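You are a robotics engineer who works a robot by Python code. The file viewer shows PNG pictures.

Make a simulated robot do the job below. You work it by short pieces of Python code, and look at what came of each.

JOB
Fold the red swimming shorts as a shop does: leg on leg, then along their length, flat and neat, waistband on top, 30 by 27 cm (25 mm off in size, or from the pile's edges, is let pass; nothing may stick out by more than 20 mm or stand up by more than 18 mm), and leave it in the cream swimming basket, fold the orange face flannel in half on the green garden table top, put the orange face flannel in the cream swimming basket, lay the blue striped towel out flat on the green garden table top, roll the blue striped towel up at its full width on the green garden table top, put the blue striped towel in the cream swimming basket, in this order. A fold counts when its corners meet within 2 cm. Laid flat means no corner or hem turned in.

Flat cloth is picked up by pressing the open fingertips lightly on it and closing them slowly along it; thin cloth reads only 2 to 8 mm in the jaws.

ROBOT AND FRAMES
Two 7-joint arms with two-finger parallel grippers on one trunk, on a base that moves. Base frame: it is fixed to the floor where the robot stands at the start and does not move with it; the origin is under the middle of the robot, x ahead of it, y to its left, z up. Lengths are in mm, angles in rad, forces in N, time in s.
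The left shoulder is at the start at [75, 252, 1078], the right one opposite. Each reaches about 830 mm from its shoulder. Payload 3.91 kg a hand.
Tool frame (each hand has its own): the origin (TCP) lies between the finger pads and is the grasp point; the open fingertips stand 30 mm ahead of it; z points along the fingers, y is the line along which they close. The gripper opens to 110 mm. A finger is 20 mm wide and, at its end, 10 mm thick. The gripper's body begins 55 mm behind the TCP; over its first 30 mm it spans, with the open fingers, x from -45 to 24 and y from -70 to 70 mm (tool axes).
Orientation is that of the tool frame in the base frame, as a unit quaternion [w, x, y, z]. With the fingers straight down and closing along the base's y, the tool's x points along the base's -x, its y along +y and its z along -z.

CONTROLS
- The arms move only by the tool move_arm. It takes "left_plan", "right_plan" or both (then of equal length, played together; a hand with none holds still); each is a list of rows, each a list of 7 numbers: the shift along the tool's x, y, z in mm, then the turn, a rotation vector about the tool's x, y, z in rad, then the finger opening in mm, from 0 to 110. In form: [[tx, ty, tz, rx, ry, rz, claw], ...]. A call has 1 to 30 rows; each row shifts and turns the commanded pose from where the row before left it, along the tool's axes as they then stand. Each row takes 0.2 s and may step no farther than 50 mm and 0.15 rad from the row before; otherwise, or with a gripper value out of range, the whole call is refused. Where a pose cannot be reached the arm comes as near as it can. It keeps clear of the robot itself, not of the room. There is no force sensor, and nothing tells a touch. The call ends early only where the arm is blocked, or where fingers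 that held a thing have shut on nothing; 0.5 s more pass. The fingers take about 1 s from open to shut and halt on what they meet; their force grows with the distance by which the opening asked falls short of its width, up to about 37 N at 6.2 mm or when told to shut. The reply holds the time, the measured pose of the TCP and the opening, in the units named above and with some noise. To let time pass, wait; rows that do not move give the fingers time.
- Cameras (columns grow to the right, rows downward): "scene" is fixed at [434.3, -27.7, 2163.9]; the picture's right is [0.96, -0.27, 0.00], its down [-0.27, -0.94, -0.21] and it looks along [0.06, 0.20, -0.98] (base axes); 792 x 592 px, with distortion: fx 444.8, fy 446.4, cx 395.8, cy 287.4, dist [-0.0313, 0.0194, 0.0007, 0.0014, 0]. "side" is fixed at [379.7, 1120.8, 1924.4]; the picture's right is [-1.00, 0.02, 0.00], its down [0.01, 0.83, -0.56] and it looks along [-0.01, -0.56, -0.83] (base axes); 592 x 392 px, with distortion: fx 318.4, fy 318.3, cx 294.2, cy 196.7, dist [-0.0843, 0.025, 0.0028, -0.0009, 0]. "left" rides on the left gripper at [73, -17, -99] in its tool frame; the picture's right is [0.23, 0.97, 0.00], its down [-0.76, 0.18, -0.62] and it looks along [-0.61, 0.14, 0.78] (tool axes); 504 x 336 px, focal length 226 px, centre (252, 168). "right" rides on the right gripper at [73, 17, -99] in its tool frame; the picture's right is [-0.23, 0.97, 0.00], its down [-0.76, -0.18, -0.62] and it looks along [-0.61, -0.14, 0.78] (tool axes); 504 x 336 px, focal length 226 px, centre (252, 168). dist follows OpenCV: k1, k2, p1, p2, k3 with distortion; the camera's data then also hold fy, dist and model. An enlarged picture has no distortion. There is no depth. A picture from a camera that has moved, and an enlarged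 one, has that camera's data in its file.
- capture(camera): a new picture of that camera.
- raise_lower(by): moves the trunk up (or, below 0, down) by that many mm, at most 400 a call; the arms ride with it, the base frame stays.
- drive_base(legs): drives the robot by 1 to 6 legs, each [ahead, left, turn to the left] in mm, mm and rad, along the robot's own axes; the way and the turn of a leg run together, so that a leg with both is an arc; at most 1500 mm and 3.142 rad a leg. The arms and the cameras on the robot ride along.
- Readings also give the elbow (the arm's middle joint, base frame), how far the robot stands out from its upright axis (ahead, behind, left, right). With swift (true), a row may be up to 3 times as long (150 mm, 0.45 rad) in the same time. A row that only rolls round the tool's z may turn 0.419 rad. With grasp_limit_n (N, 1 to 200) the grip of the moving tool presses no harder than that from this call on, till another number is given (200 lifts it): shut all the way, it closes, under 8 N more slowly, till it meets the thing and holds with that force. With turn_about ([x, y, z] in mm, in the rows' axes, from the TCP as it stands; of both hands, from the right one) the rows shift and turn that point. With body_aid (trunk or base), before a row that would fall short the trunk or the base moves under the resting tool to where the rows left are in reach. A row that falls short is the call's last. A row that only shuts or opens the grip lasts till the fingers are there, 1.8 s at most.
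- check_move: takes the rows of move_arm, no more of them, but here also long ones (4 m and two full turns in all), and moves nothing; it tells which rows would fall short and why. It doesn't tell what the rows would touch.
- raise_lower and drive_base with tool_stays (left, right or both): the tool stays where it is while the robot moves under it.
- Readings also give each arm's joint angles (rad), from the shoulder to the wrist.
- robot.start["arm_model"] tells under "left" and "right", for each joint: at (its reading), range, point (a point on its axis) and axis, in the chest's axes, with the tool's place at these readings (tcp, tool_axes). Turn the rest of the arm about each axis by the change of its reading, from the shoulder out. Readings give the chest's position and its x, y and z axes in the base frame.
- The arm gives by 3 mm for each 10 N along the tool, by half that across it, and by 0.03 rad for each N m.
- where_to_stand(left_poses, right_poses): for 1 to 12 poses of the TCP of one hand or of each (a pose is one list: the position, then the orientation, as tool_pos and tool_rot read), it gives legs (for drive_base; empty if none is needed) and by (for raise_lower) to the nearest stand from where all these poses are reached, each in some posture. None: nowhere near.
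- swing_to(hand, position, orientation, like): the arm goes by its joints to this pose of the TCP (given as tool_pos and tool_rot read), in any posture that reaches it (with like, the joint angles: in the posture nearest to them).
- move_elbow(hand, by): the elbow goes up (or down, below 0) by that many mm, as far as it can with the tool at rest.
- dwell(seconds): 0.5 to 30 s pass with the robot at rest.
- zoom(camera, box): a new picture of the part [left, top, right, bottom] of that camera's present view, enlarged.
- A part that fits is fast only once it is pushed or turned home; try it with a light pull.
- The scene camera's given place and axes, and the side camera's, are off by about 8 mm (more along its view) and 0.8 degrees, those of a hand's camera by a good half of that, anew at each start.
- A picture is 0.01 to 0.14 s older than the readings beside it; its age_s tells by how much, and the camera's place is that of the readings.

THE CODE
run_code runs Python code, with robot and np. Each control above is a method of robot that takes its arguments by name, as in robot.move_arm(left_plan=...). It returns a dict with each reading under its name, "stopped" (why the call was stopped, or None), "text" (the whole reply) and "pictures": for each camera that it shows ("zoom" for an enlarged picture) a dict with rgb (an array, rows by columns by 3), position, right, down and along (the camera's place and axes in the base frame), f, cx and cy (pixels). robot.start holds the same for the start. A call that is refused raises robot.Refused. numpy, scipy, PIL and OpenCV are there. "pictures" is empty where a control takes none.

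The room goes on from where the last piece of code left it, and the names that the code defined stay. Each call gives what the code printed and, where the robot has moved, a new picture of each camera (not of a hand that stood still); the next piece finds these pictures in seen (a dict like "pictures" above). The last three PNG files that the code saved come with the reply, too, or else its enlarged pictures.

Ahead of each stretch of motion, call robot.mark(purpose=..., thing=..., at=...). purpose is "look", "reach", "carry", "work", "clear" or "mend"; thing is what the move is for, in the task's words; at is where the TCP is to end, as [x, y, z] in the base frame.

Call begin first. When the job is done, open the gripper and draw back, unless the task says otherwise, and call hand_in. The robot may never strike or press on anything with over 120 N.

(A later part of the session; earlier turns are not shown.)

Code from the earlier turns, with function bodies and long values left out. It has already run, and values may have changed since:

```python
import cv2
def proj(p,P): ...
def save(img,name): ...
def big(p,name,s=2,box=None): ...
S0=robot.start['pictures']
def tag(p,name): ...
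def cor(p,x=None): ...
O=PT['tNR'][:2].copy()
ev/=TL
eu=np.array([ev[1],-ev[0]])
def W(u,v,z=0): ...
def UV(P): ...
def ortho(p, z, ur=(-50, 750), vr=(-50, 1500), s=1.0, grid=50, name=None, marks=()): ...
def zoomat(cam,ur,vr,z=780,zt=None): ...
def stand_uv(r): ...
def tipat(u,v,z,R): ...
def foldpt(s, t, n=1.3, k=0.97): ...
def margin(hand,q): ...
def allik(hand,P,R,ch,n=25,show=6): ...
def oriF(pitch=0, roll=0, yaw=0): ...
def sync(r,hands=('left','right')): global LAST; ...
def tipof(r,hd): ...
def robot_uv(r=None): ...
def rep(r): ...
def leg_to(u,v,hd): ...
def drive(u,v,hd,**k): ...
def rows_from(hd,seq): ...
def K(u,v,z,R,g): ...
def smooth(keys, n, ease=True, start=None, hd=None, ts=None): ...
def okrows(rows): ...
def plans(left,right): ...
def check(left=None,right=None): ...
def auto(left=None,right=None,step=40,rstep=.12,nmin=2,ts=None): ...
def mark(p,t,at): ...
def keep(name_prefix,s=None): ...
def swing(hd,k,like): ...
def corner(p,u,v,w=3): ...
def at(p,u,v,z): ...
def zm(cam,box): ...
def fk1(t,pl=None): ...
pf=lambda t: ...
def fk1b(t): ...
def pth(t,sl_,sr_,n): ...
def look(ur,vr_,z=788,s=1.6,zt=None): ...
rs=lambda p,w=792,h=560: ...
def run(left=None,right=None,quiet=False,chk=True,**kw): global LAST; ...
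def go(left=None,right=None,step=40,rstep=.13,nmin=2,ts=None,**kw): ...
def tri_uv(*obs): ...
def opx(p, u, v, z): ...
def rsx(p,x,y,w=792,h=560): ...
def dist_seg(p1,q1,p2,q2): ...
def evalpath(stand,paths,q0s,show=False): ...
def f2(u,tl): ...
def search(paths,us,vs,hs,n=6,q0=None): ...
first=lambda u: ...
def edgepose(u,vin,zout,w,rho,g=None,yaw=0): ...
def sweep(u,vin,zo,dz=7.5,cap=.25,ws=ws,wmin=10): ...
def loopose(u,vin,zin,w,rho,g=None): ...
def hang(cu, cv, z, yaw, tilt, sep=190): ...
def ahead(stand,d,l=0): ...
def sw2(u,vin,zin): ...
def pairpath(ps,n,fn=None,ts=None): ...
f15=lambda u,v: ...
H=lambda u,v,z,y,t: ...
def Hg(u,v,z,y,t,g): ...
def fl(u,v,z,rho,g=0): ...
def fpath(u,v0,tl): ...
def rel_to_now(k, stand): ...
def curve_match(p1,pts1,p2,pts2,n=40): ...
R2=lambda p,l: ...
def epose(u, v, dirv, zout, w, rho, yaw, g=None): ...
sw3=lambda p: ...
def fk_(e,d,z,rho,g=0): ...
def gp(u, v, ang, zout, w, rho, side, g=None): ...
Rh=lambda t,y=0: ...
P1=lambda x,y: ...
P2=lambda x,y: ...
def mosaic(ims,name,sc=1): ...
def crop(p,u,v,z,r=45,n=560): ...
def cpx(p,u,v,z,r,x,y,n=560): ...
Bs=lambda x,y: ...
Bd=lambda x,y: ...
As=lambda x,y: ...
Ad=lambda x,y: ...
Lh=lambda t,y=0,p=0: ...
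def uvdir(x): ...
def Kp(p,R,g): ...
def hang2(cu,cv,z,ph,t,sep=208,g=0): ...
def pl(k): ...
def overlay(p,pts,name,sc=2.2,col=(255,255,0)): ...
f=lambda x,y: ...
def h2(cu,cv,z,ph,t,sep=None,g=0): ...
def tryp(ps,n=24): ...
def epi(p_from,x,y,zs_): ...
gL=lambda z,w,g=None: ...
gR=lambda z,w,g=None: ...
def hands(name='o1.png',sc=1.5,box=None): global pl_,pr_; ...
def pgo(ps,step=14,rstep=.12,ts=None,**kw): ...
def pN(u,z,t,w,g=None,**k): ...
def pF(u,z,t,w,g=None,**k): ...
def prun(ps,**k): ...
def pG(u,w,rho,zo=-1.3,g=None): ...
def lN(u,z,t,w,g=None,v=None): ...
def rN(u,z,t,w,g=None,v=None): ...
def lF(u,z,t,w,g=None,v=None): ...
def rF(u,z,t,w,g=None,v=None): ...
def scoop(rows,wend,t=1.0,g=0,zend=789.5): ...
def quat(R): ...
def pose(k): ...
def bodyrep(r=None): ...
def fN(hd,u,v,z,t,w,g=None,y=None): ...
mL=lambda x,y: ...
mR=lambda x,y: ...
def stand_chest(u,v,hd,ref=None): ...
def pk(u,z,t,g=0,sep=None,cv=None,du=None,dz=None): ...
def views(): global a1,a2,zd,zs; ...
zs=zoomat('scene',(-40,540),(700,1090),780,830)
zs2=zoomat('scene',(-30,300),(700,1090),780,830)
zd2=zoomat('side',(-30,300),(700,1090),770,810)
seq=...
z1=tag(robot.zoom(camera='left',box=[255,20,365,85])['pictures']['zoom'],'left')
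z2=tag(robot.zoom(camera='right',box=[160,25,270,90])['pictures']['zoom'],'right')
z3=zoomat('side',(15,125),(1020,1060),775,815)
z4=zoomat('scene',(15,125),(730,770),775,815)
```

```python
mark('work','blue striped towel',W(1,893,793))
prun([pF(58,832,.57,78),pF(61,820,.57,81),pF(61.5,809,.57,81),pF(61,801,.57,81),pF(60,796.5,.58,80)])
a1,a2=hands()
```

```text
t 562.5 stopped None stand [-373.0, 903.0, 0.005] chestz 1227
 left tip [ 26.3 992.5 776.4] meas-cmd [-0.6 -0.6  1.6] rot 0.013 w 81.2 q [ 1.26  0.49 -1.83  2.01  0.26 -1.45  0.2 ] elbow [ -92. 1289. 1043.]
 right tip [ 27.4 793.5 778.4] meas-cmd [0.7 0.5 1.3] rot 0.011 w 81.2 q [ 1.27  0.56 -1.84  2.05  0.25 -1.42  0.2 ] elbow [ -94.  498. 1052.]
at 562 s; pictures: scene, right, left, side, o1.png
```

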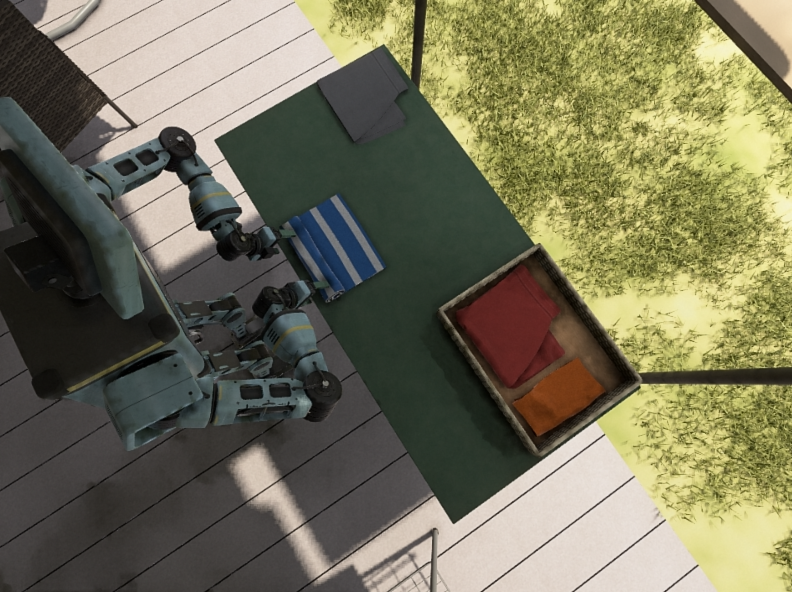

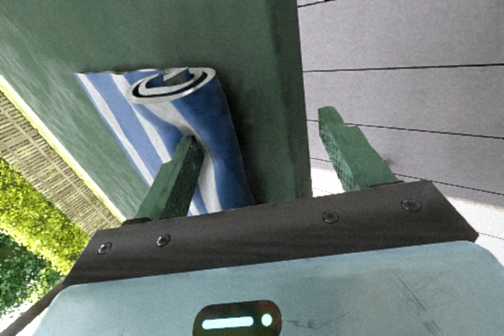

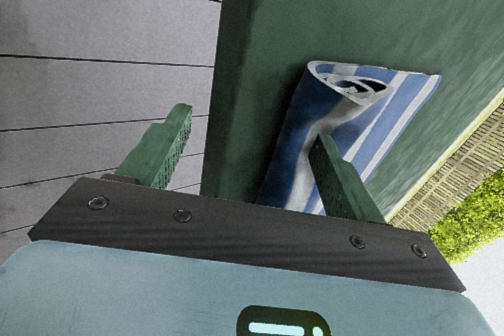

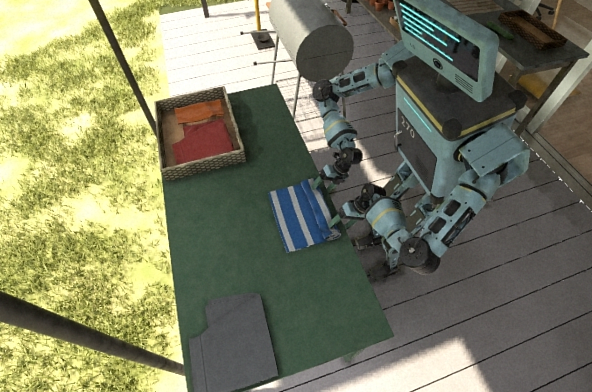

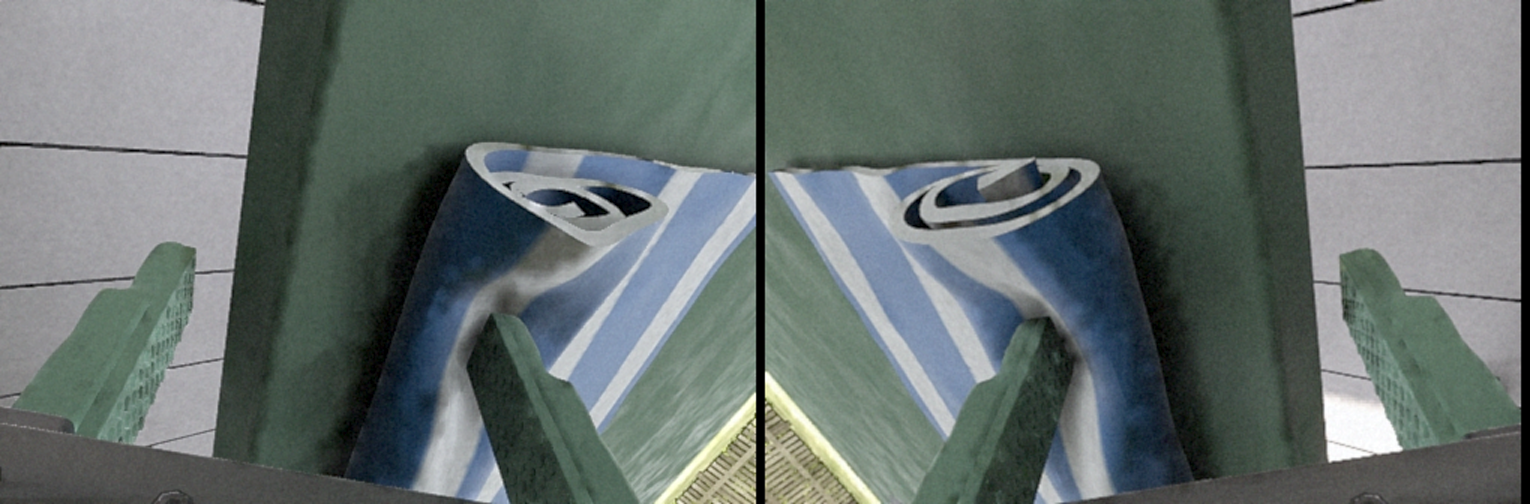

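```python
prun([pF(53,796.5,.61,73),pF(42,796.5,.66,63),pF(31,796.5,.72,54),pF(21,796.5,.78,47),pF(13,796.5,.83,42),pF(7.5,796.5,.87,38),pF(5,797,.9,32),
      pF(4.5,798,.93,24),pF(4.5,799.3,.95,17),pF(4.5,800.5,.95,12,0),pF(4.5,800.5,.95,12,0)])
views()
```

```text
t 566.2 stopped None stand [-373.0, 903.0, 0.005] chestz 1227
 left tip [-5.000e-01  9.927e+02  7.955e+02] meas-cmd [-1.6 -0.3 -0.2] rot 0.004 w 9.8 q [ 1.16  0.46 -2.    2.08 -0.25 -1.67  0.36] elbow [-110. 1280. 1015.]
 right tip [  1.4 792.9 797.3] meas-cmd [ 0.5 -0.1 -0.6] rot 0.005 w 11.9 q [ 1.16  0.53 -1.99  2.12 -0.27 -1.65  0.36] elbow [-113.  506. 1021.]
at 566 s; pictures: scene, right, left, side, o1.png, o3.png, o2.png
```

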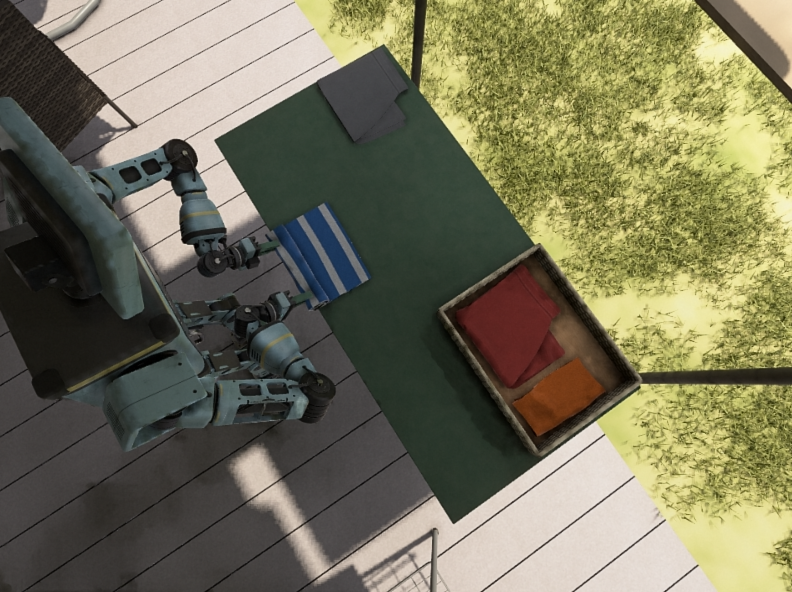

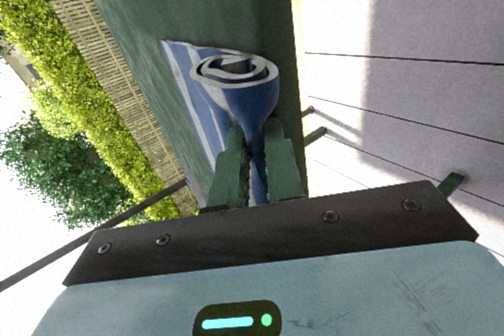

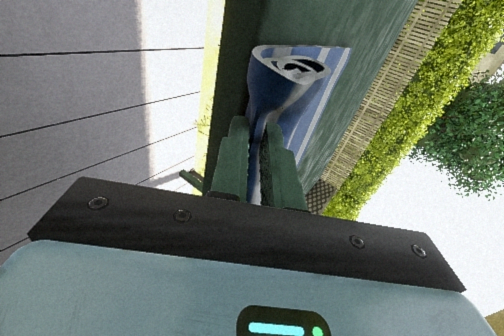

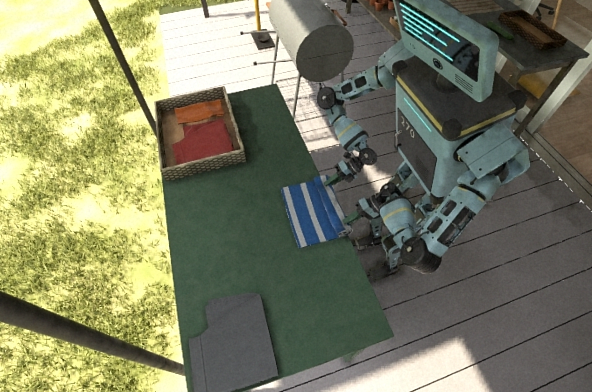

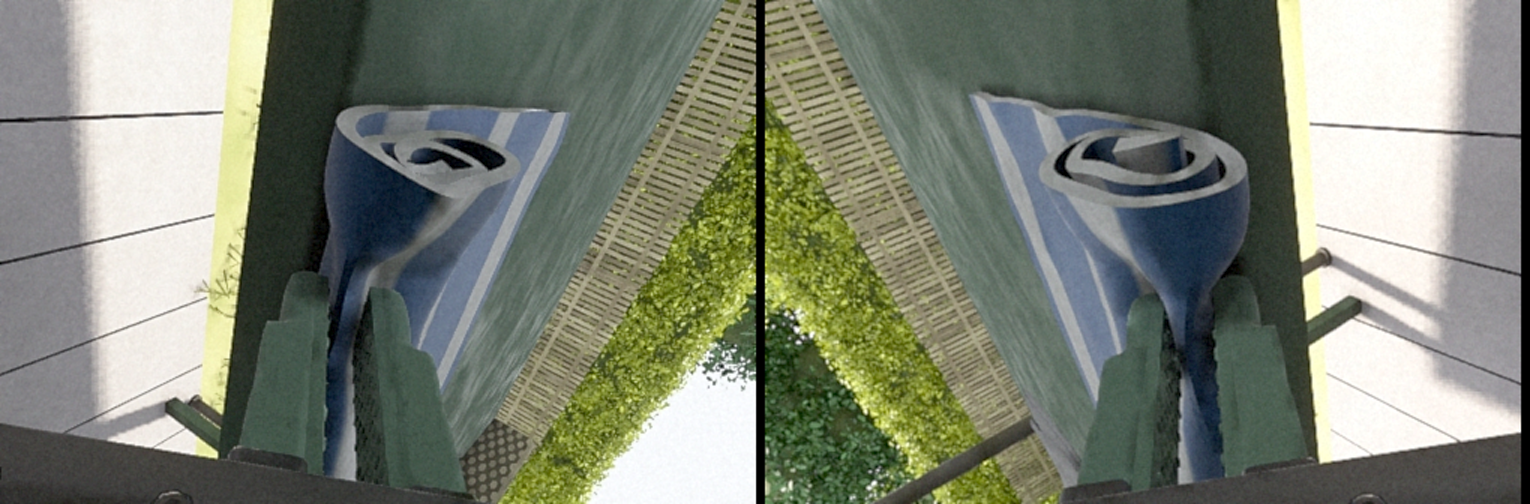

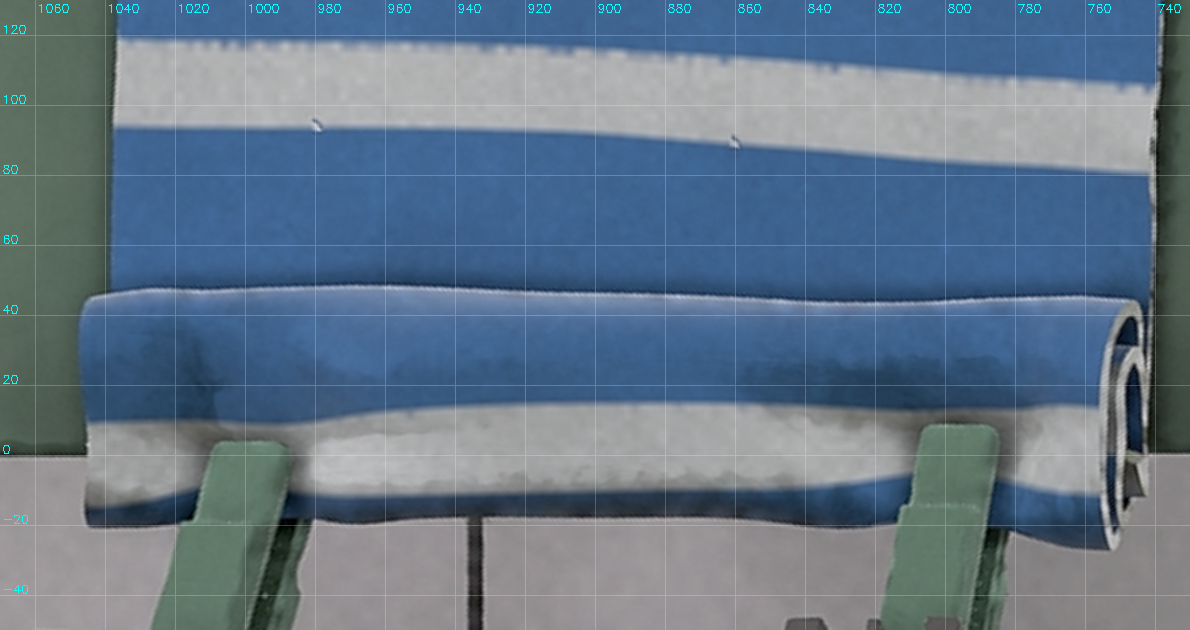

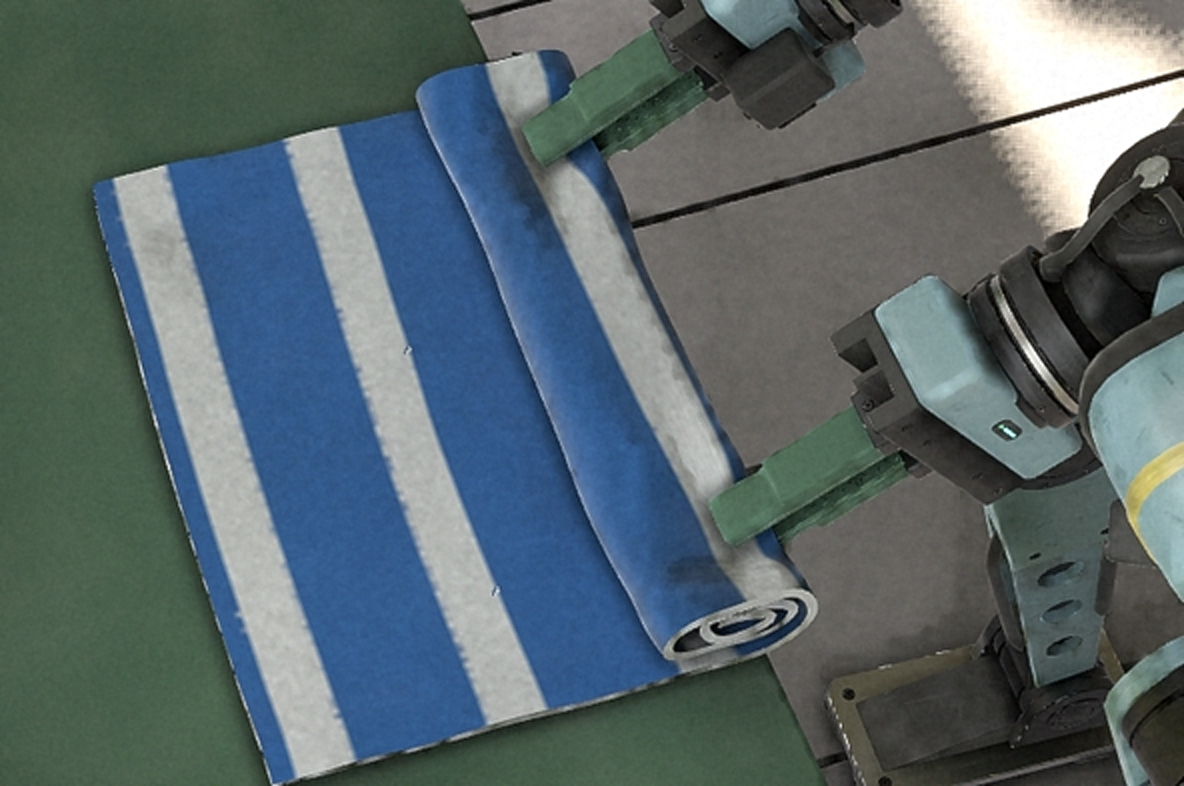

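```python
mark('work','blue striped towel',W(80,893,814))
ks=[(-17,805,.83,11),(-9,822,.52,10),(15,834,.15,8),(42,833,-.2,3),(65,824,-.46,-2),(80,814,-.58,-6)]
pgo([pk(u_,z_,t_,du=du_) for u_,z_,t_,du_ in ks],step=18,rstep=.14,ts=[.15,.34,.54,.73,.88,1])
a1,a2=hands()
zs2=zoomat('scene',(-30,260),(700,1090),780,830);ortho(zs2,780,(-10,230),(710,1080),3,name='o3.png',grid=20)
zd=zoomat('side',(-40,130),(730,1060),770,810);big(zd,'o2.png',2)
```

```text
t 570.3 stopped None stand [-373.0, 903.0, 0.005] chestz 1227
 left tip [ 79.1 991.9 813.9] meas-cmd [-0.9 -1.  -0.1] rot 0.006 w 8.0 q [ 1.4   0.13 -1.44  0.86  1.57 -1.77 -0.84] elbow [ -38. 1170. 1080.]
 right tip [ 74.8 793.9 815.9] meas-cmd [ 0.8  0.8 -0.4] rot 0.004 w 11.2 q [ 1.43  0.23 -1.5   0.97  1.64 -1.74 -0.81] elbow [ -36.  607. 1086.]
at 570 s; pictures: scene, right, left, side, o1.png, o3.png, o2.png
```

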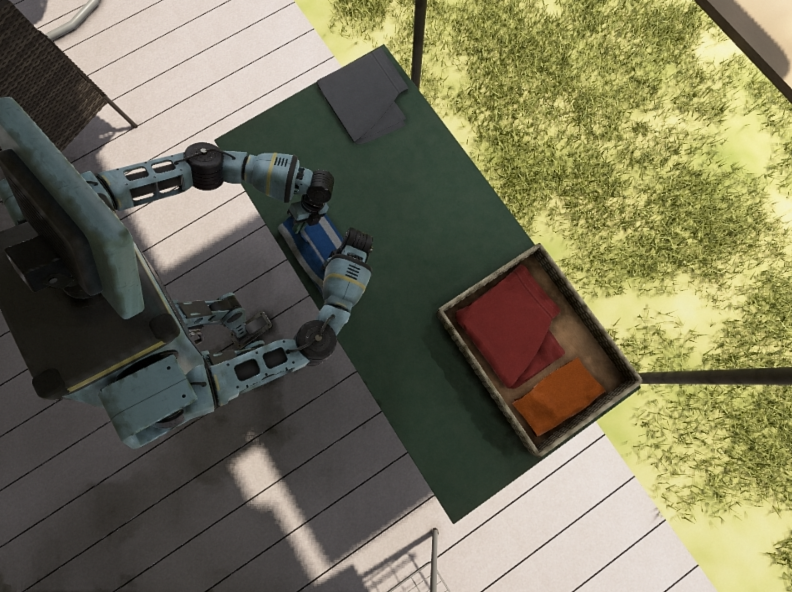

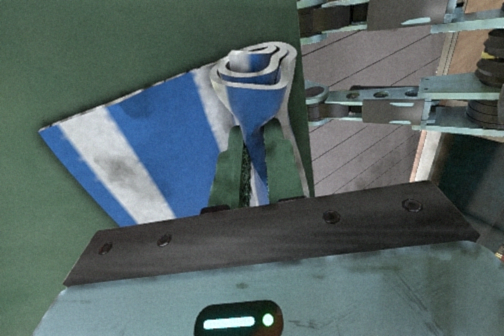

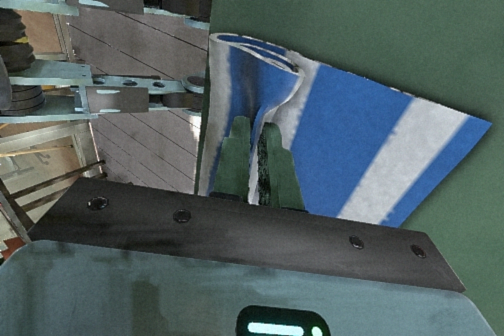

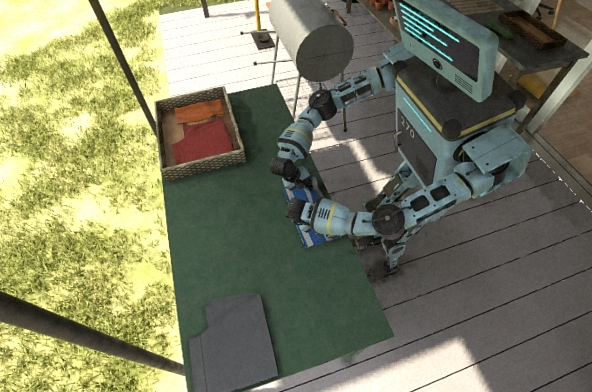

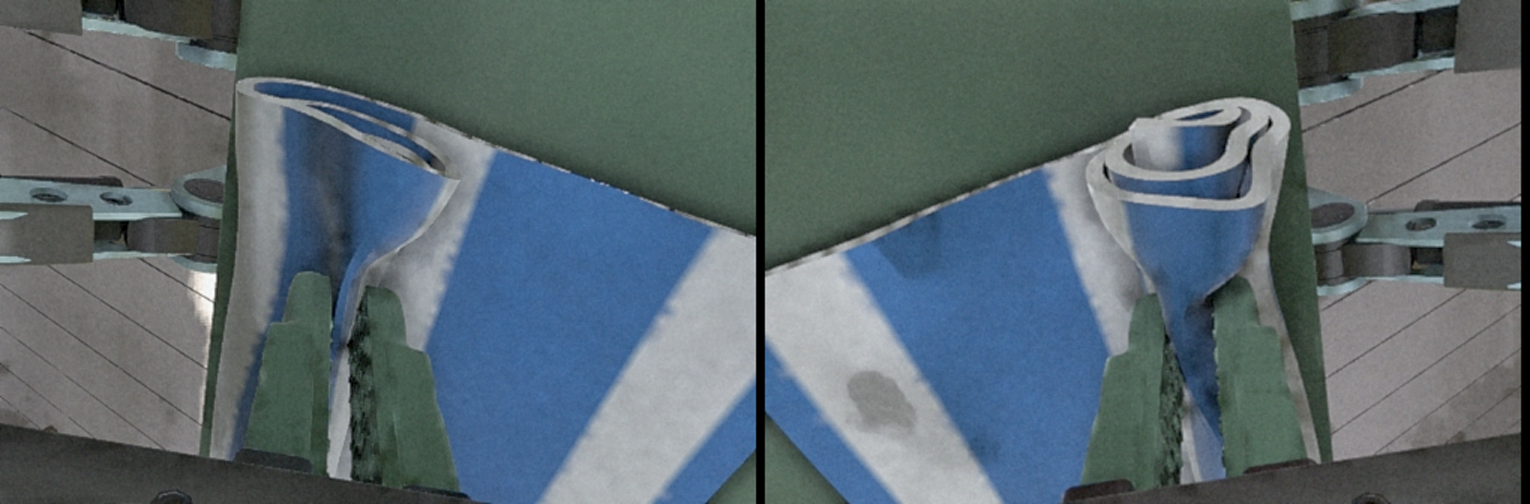

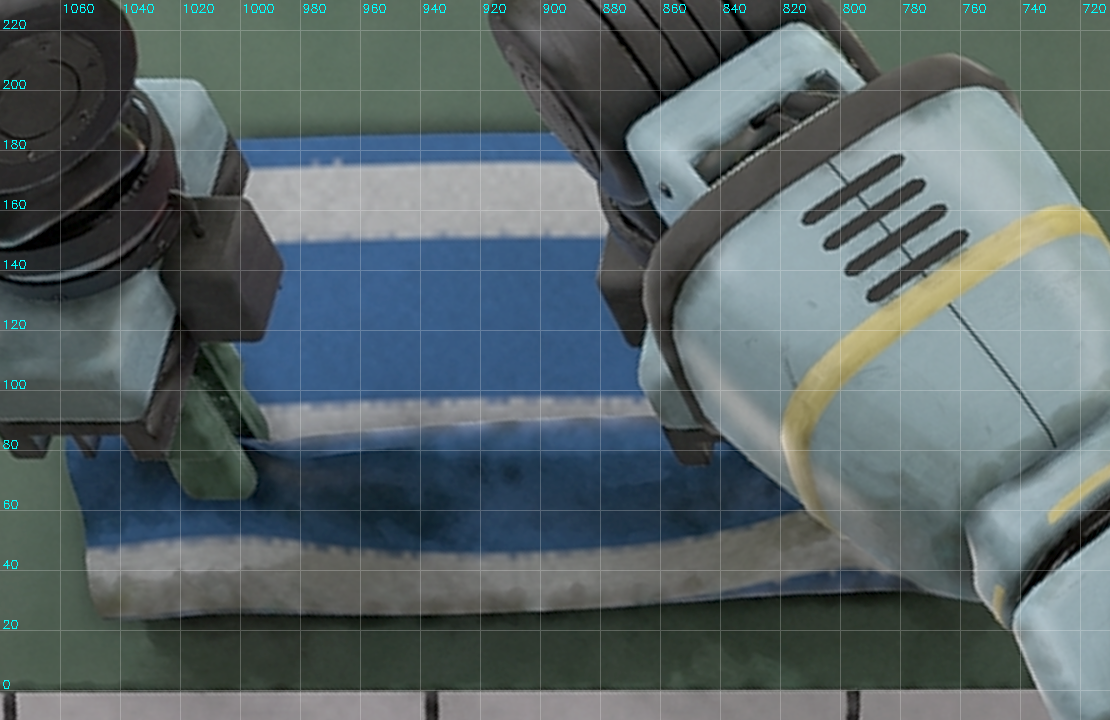

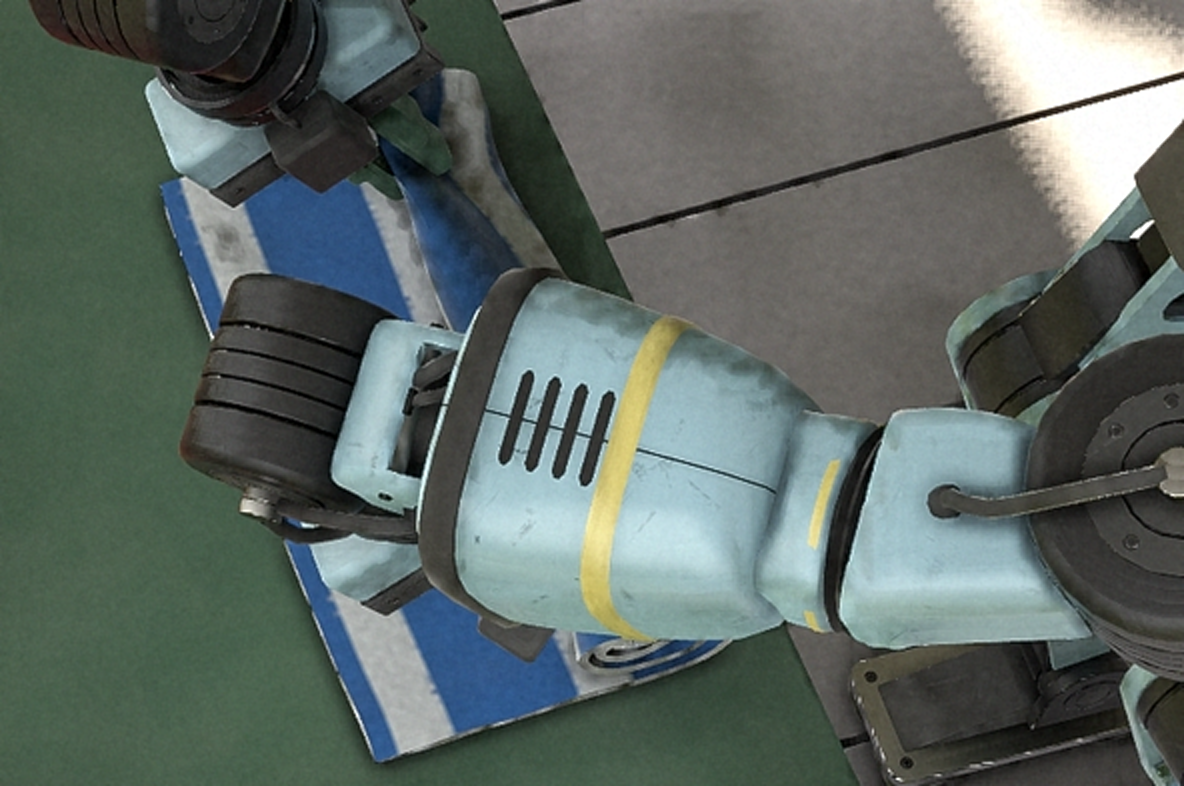

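```python
prun([pk(85,814,-.56,du=-9),pk(91,813,-.54,du=-12),pk(94,812.5,-.52,du=-13)],quiet=True)
mark('reach','blue striped towel',W(22,893,818))
seq=[(87,818,-.49,20,-13),(88,825,-.39,26,-13),(88,834,-.27,31,-12),(84,844,-.15,36,-10),(71,851,-.03,42,-7),(52,853,.09,48,-3),(31,852,.21,54,-1),(11,845,.33,60,0),(-3,833,.43,66,0),(-9,819,.52,72,0),(-9,806,.57,77,0)]
prun([pN(*s_[:4],du=s_[4]) for s_ in seq])
views()
```

```text
t 574.1 stopped None stand [-373.0, 903.0, 0.005] chestz 1227
 left tip [ 22.8 992.6 826.2] meas-cmd [-0.7 -0.4 -0.6] rot 0.005 w 77.3 q [ 1.34  0.52 -1.78  2.14  0.37 -1.54  0.18] elbow [ -81. 1296. 1066.]
 right tip [ 24.  792.7 828. ] meas-cmd [ 0.6 -0.3 -1. ] rot 0.004 w 76.6 q [ 1.36  0.59 -1.81  2.18  0.38 -1.5   0.19] elbow [ -82.  491. 1079.]
at 574 s; pictures: scene, right, left, side, o1.png, o3.png, o2.png
```

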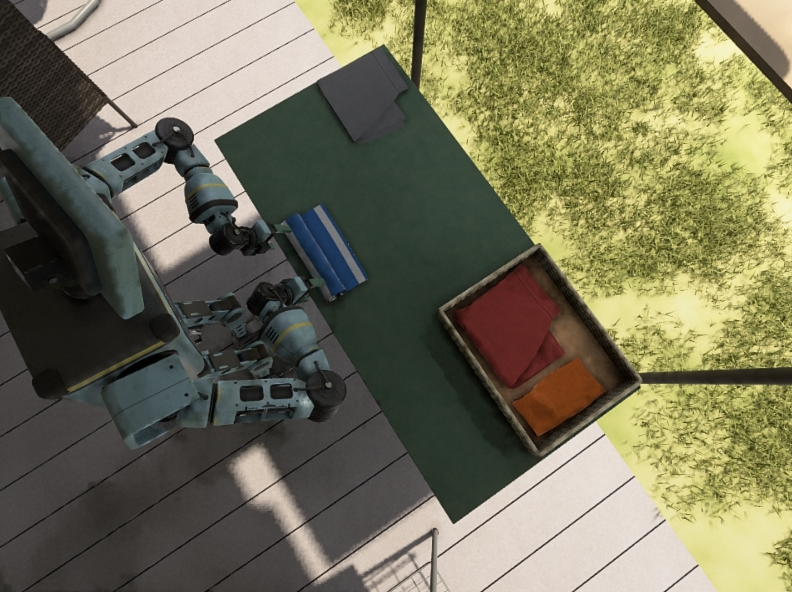

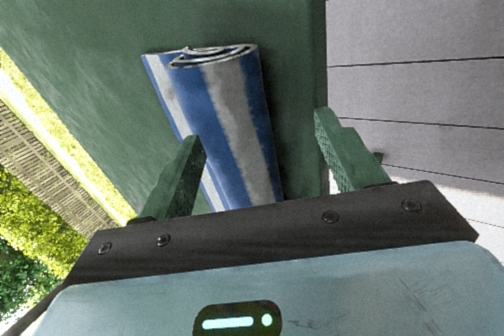

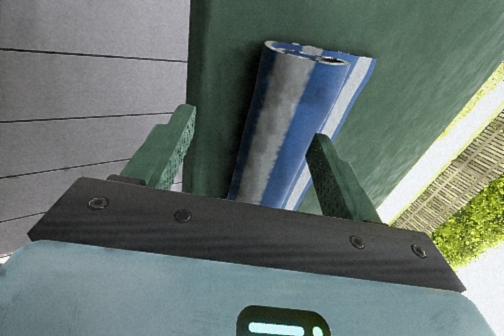

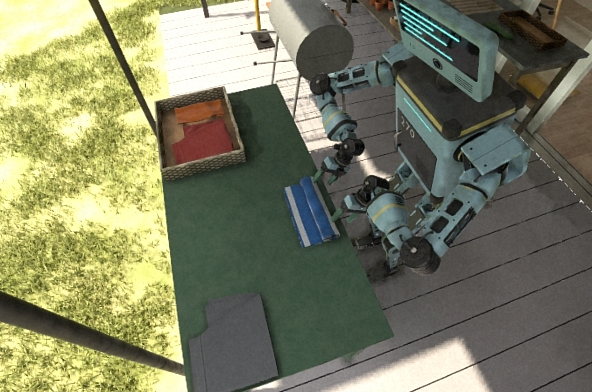

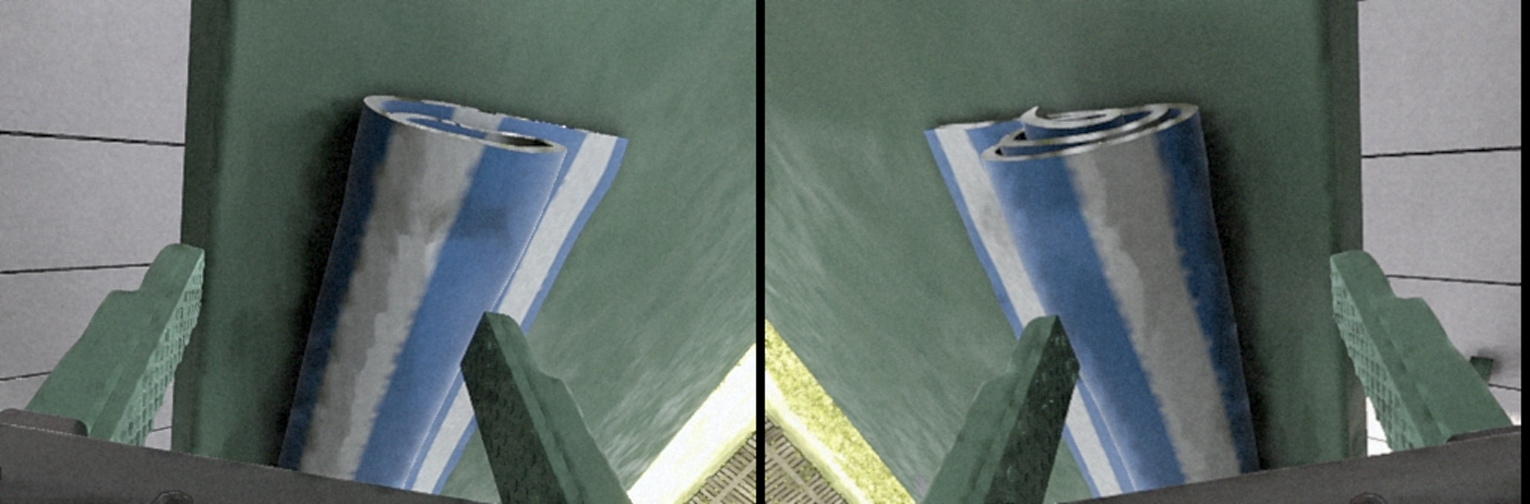

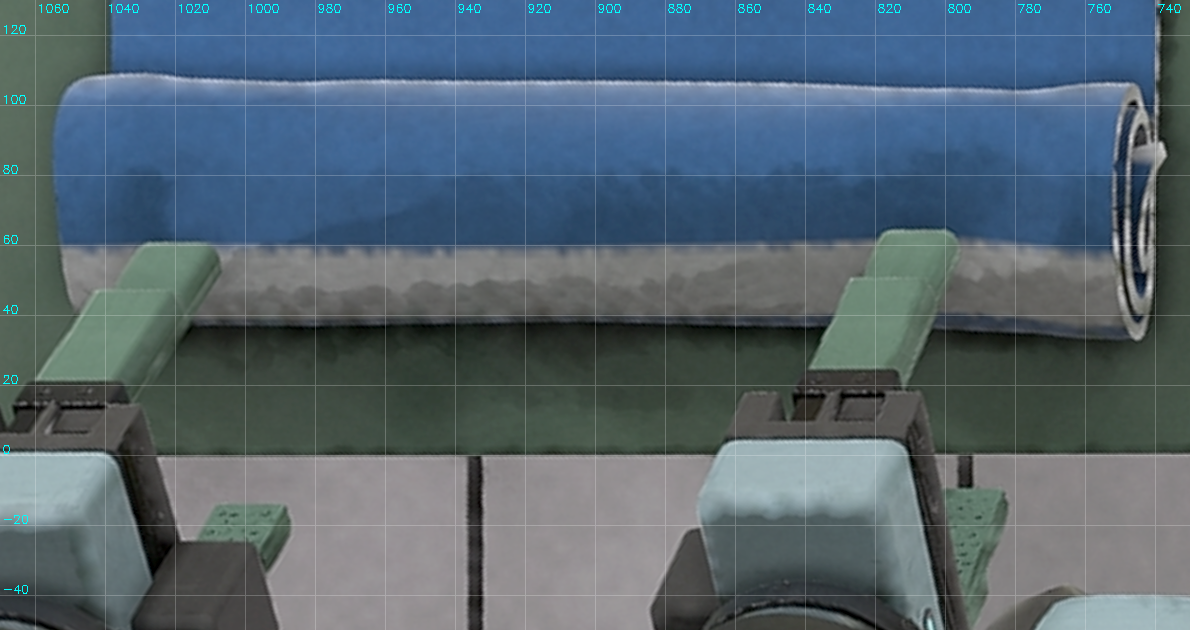

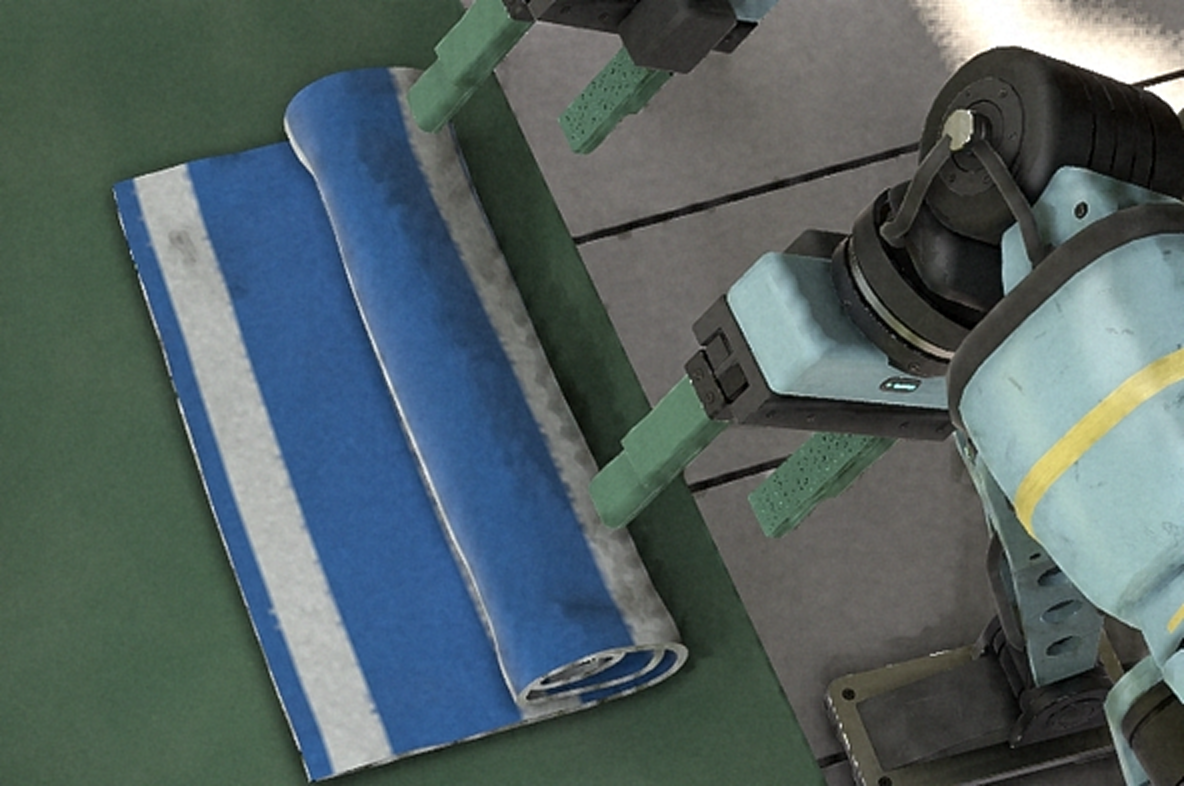

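```python
print(UV(S0['scene']['position']),UV(S0['side']['position']))
z3=zoomat('side',(20,130),(1020,1060),775,825)
z4=zoomat('scene',(20,130),(1010,1060),775,825)
z5=zoomat('scene',(20,130),(725,765),775,825)
big(z3,'o1.png',1.5);big(z4,'o2.png',1.5);big(z5,'o3.png',1.5)
```

```text
[  79.75458186  423.64097975 2163.9       ] [ 374.99287662 1534.8870188  1924.4       ]
at 574 s; pictures: o1.png, o2.png, o3.png
```

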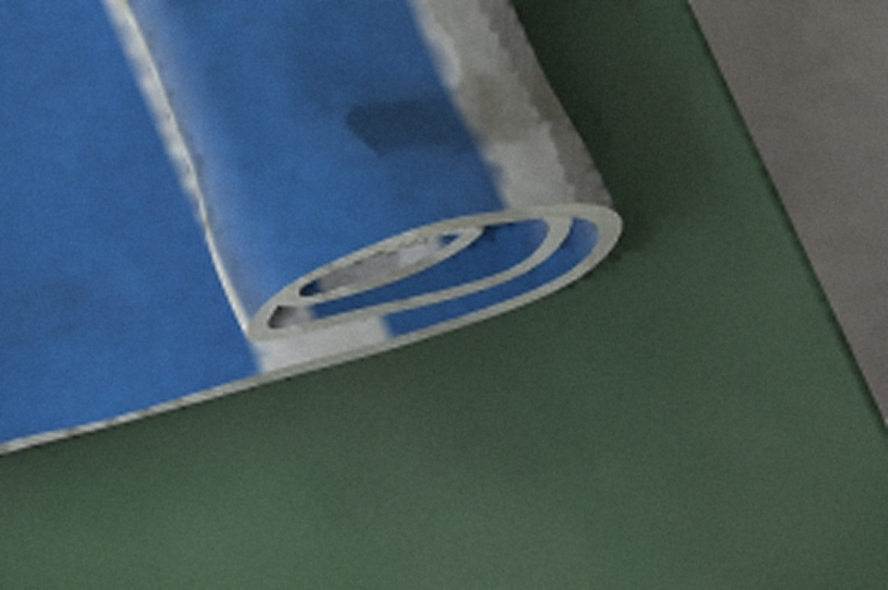

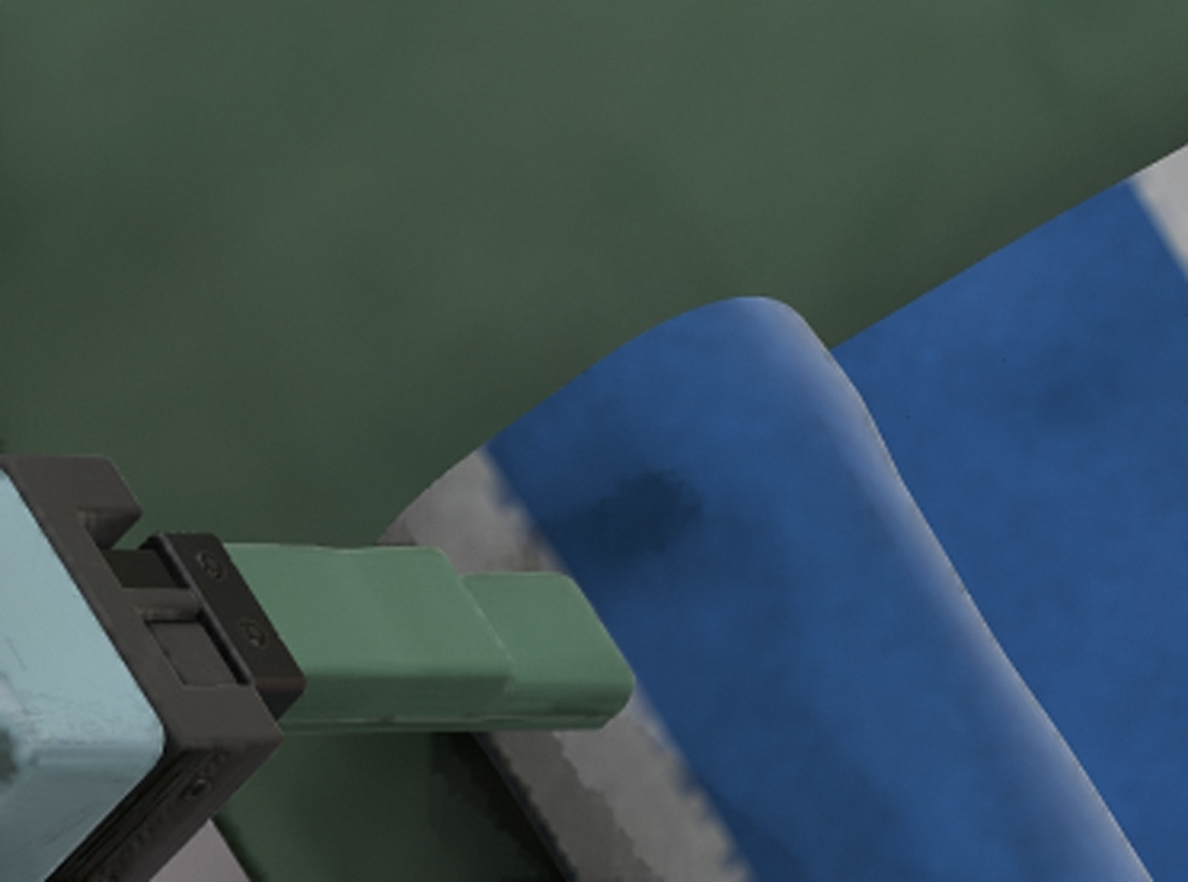

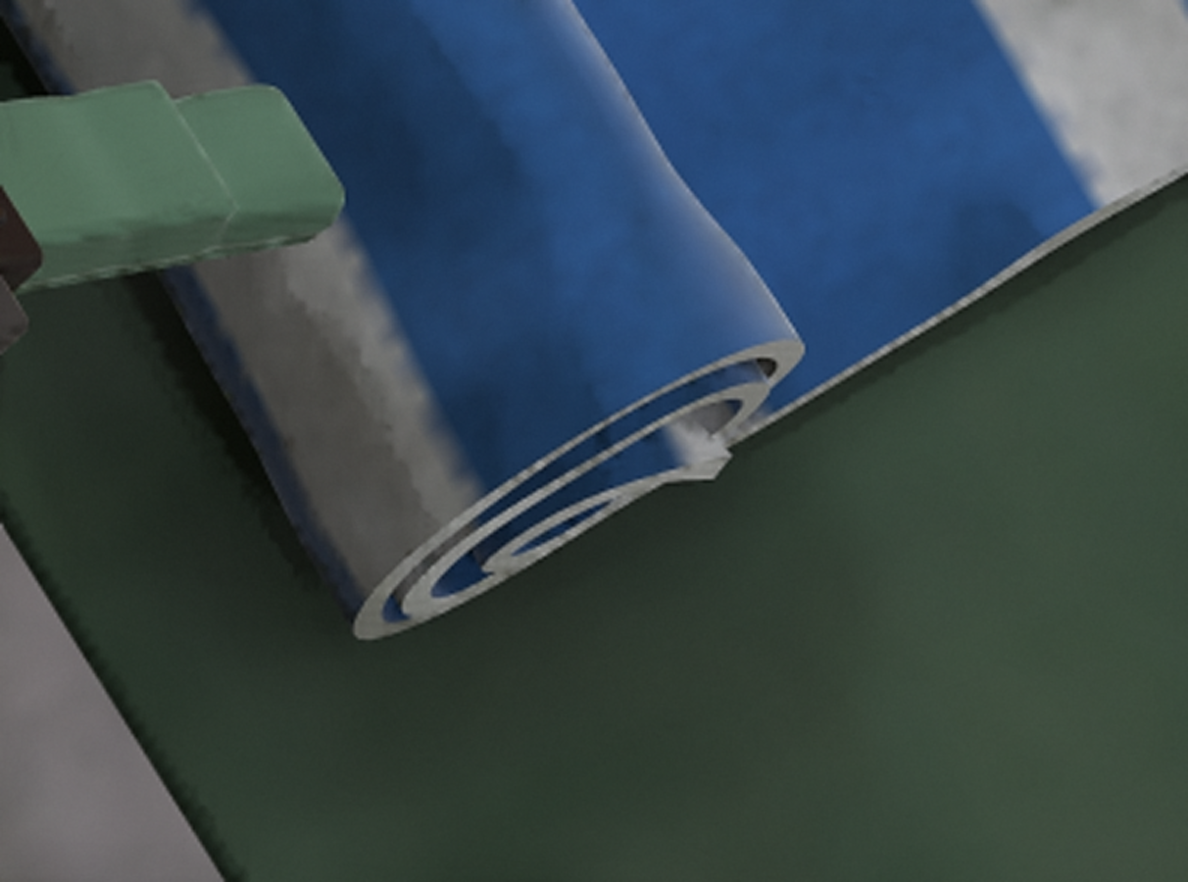

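```python
print(tri_uv((z3,502/1.5,208/1.5),(z4,484/1.5,444/1.5)))
def endview(p,v0,ur,zr=(770,840),s=6,name=None):
    q=cor(p)
    us=ur[0]+np.arange(int((ur[1]-ur[0])*s))/s; zz=zr[1]-np.arange(int((zr[1]-zr[0])*s))/s
    Z_,U_=np.meshgrid(zz,us,indexing='ij')
    P=np.stack([O[0]+eu[0]*U_+ev[0]*v0,O[1]+eu[1]*U_+ev[1]*v0,Z_],-1).reshape(-1,3)
    m=proj(q,P).reshape(*U_.shape,2).astype(np.float32)
    im=cv2.remap(p['rgb'],m[...,0],m[...,1],cv2.INTER_CUBIC)
    g=np.clip((im/255.)**0.75*255,0,255).astype(np.uint8);o=g.copy()
    for u in range(int(np.ceil(ur[0]/10))*10,int(ur[1]),10):
        x=int(round((u-ur[0])*s));cv2.line(o,(x,0),(x,o.shape[0]),(255,255,255),1)
    for z in range(zr[0],zr[1],10):
        y=int(round((zr[1]-z)*s));cv2.line(o,(0,y),(o.shape[1],y),(255,255,255),1)
    o=cv2.addWeighted(o,.2,g,.8,0)
    for u in range(int(np.ceil(ur[0]/10))*10,int(ur[1]),10): cv2.putText(o,str(u),(int((u-ur[0])*s)+2,12),0,.4,(0,255,255),1)
    for z in range(zr[0],zr[1],10): cv2.putText(o,str(z),(2,int((zr[1]-z)*s)-2),0,.4,(0,255,255),1)
    if name: save(o,name)
    return o
mosaic([endview(z3,1038,(20,130)),endview(z5,742,(20,130))],'o1.png',1)
```

```text
(array([  61.3, 1036.4,  819.5]), [0.5, 0.5])
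at 574 s; pictures: o1.png
```

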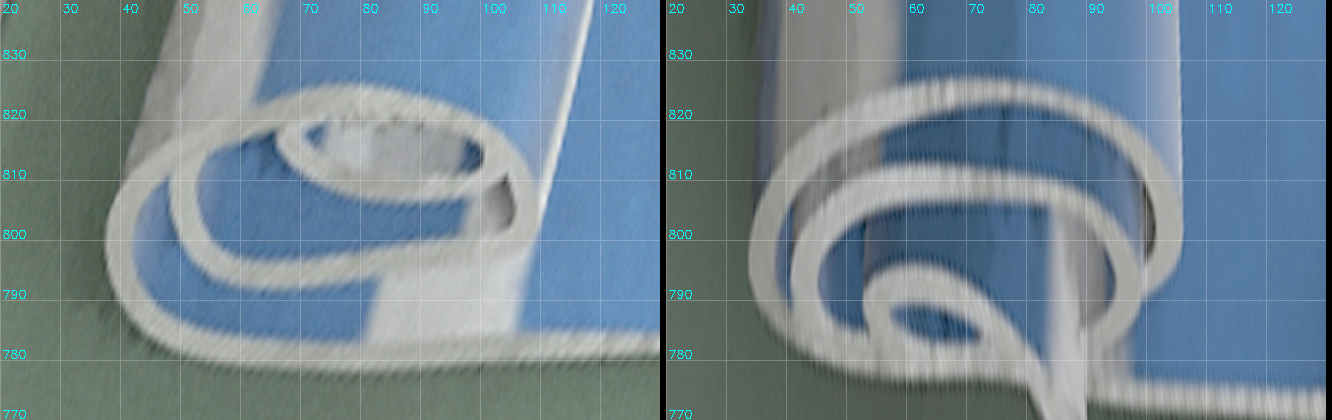

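```python
mark('work','blue striped towel',W(135,891,812))
SEP=180;CV=891
seq=[(30,835,.52,58,196,892.5),(40,841,.45,38,190,892),(49,839,.39,18,184,891.5),(54,831,.35,2,180,891),(57,821,.33,0,180,891),(64,814.5,.32,0,180,891),(76,812.5,.32,0,180,891),(91,812,.32,0,180,891),(106,812,.32,0,180,891),(120,812,.32,0,180,891),(130,812,.32,0,180,891)]
prun([pk(u_,z_,t_,g_,sep=s_,cv=c_) for u_,z_,t_,g_,s_,c_ in seq])
def views2(ur=(20,230)):
    global a1,a2,zs,zd
    a1,a2=hands()
    zs=zoomat('scene',(ur[0]-10,ur[1]+10),(710,1080),780,830);ortho(zs,785,ur,(730,1070),3.2,name='o3.png',grid=20)
    zd=zoomat('side',ur,(730,1060),770,820);big(zd,'o2.png',2)
views2()
```

```text
t 576.9 stopped None stand [-373.0, 903.0, 0.005] chestz 1227
 left tip [129.1 980.7 812. ] meas-cmd [-1.  -0.1 -0.1] rot 0.008 w 0.0 q [ 1.43  0.41 -1.62  1.64  0.84 -1.3  -0.22] elbow [ -53. 1261. 1089.]
 right tip [130.8 801.3 813.2] meas-cmd [ 0.7  0.3 -1.2] rot 0.004 w 0.0 q [ 1.46  0.48 -1.67  1.69  0.86 -1.26 -0.21] elbow [ -53.  525. 1101.]
at 577 s; pictures: scene, right, left, side, o1.png, o3.png, o2.png
```

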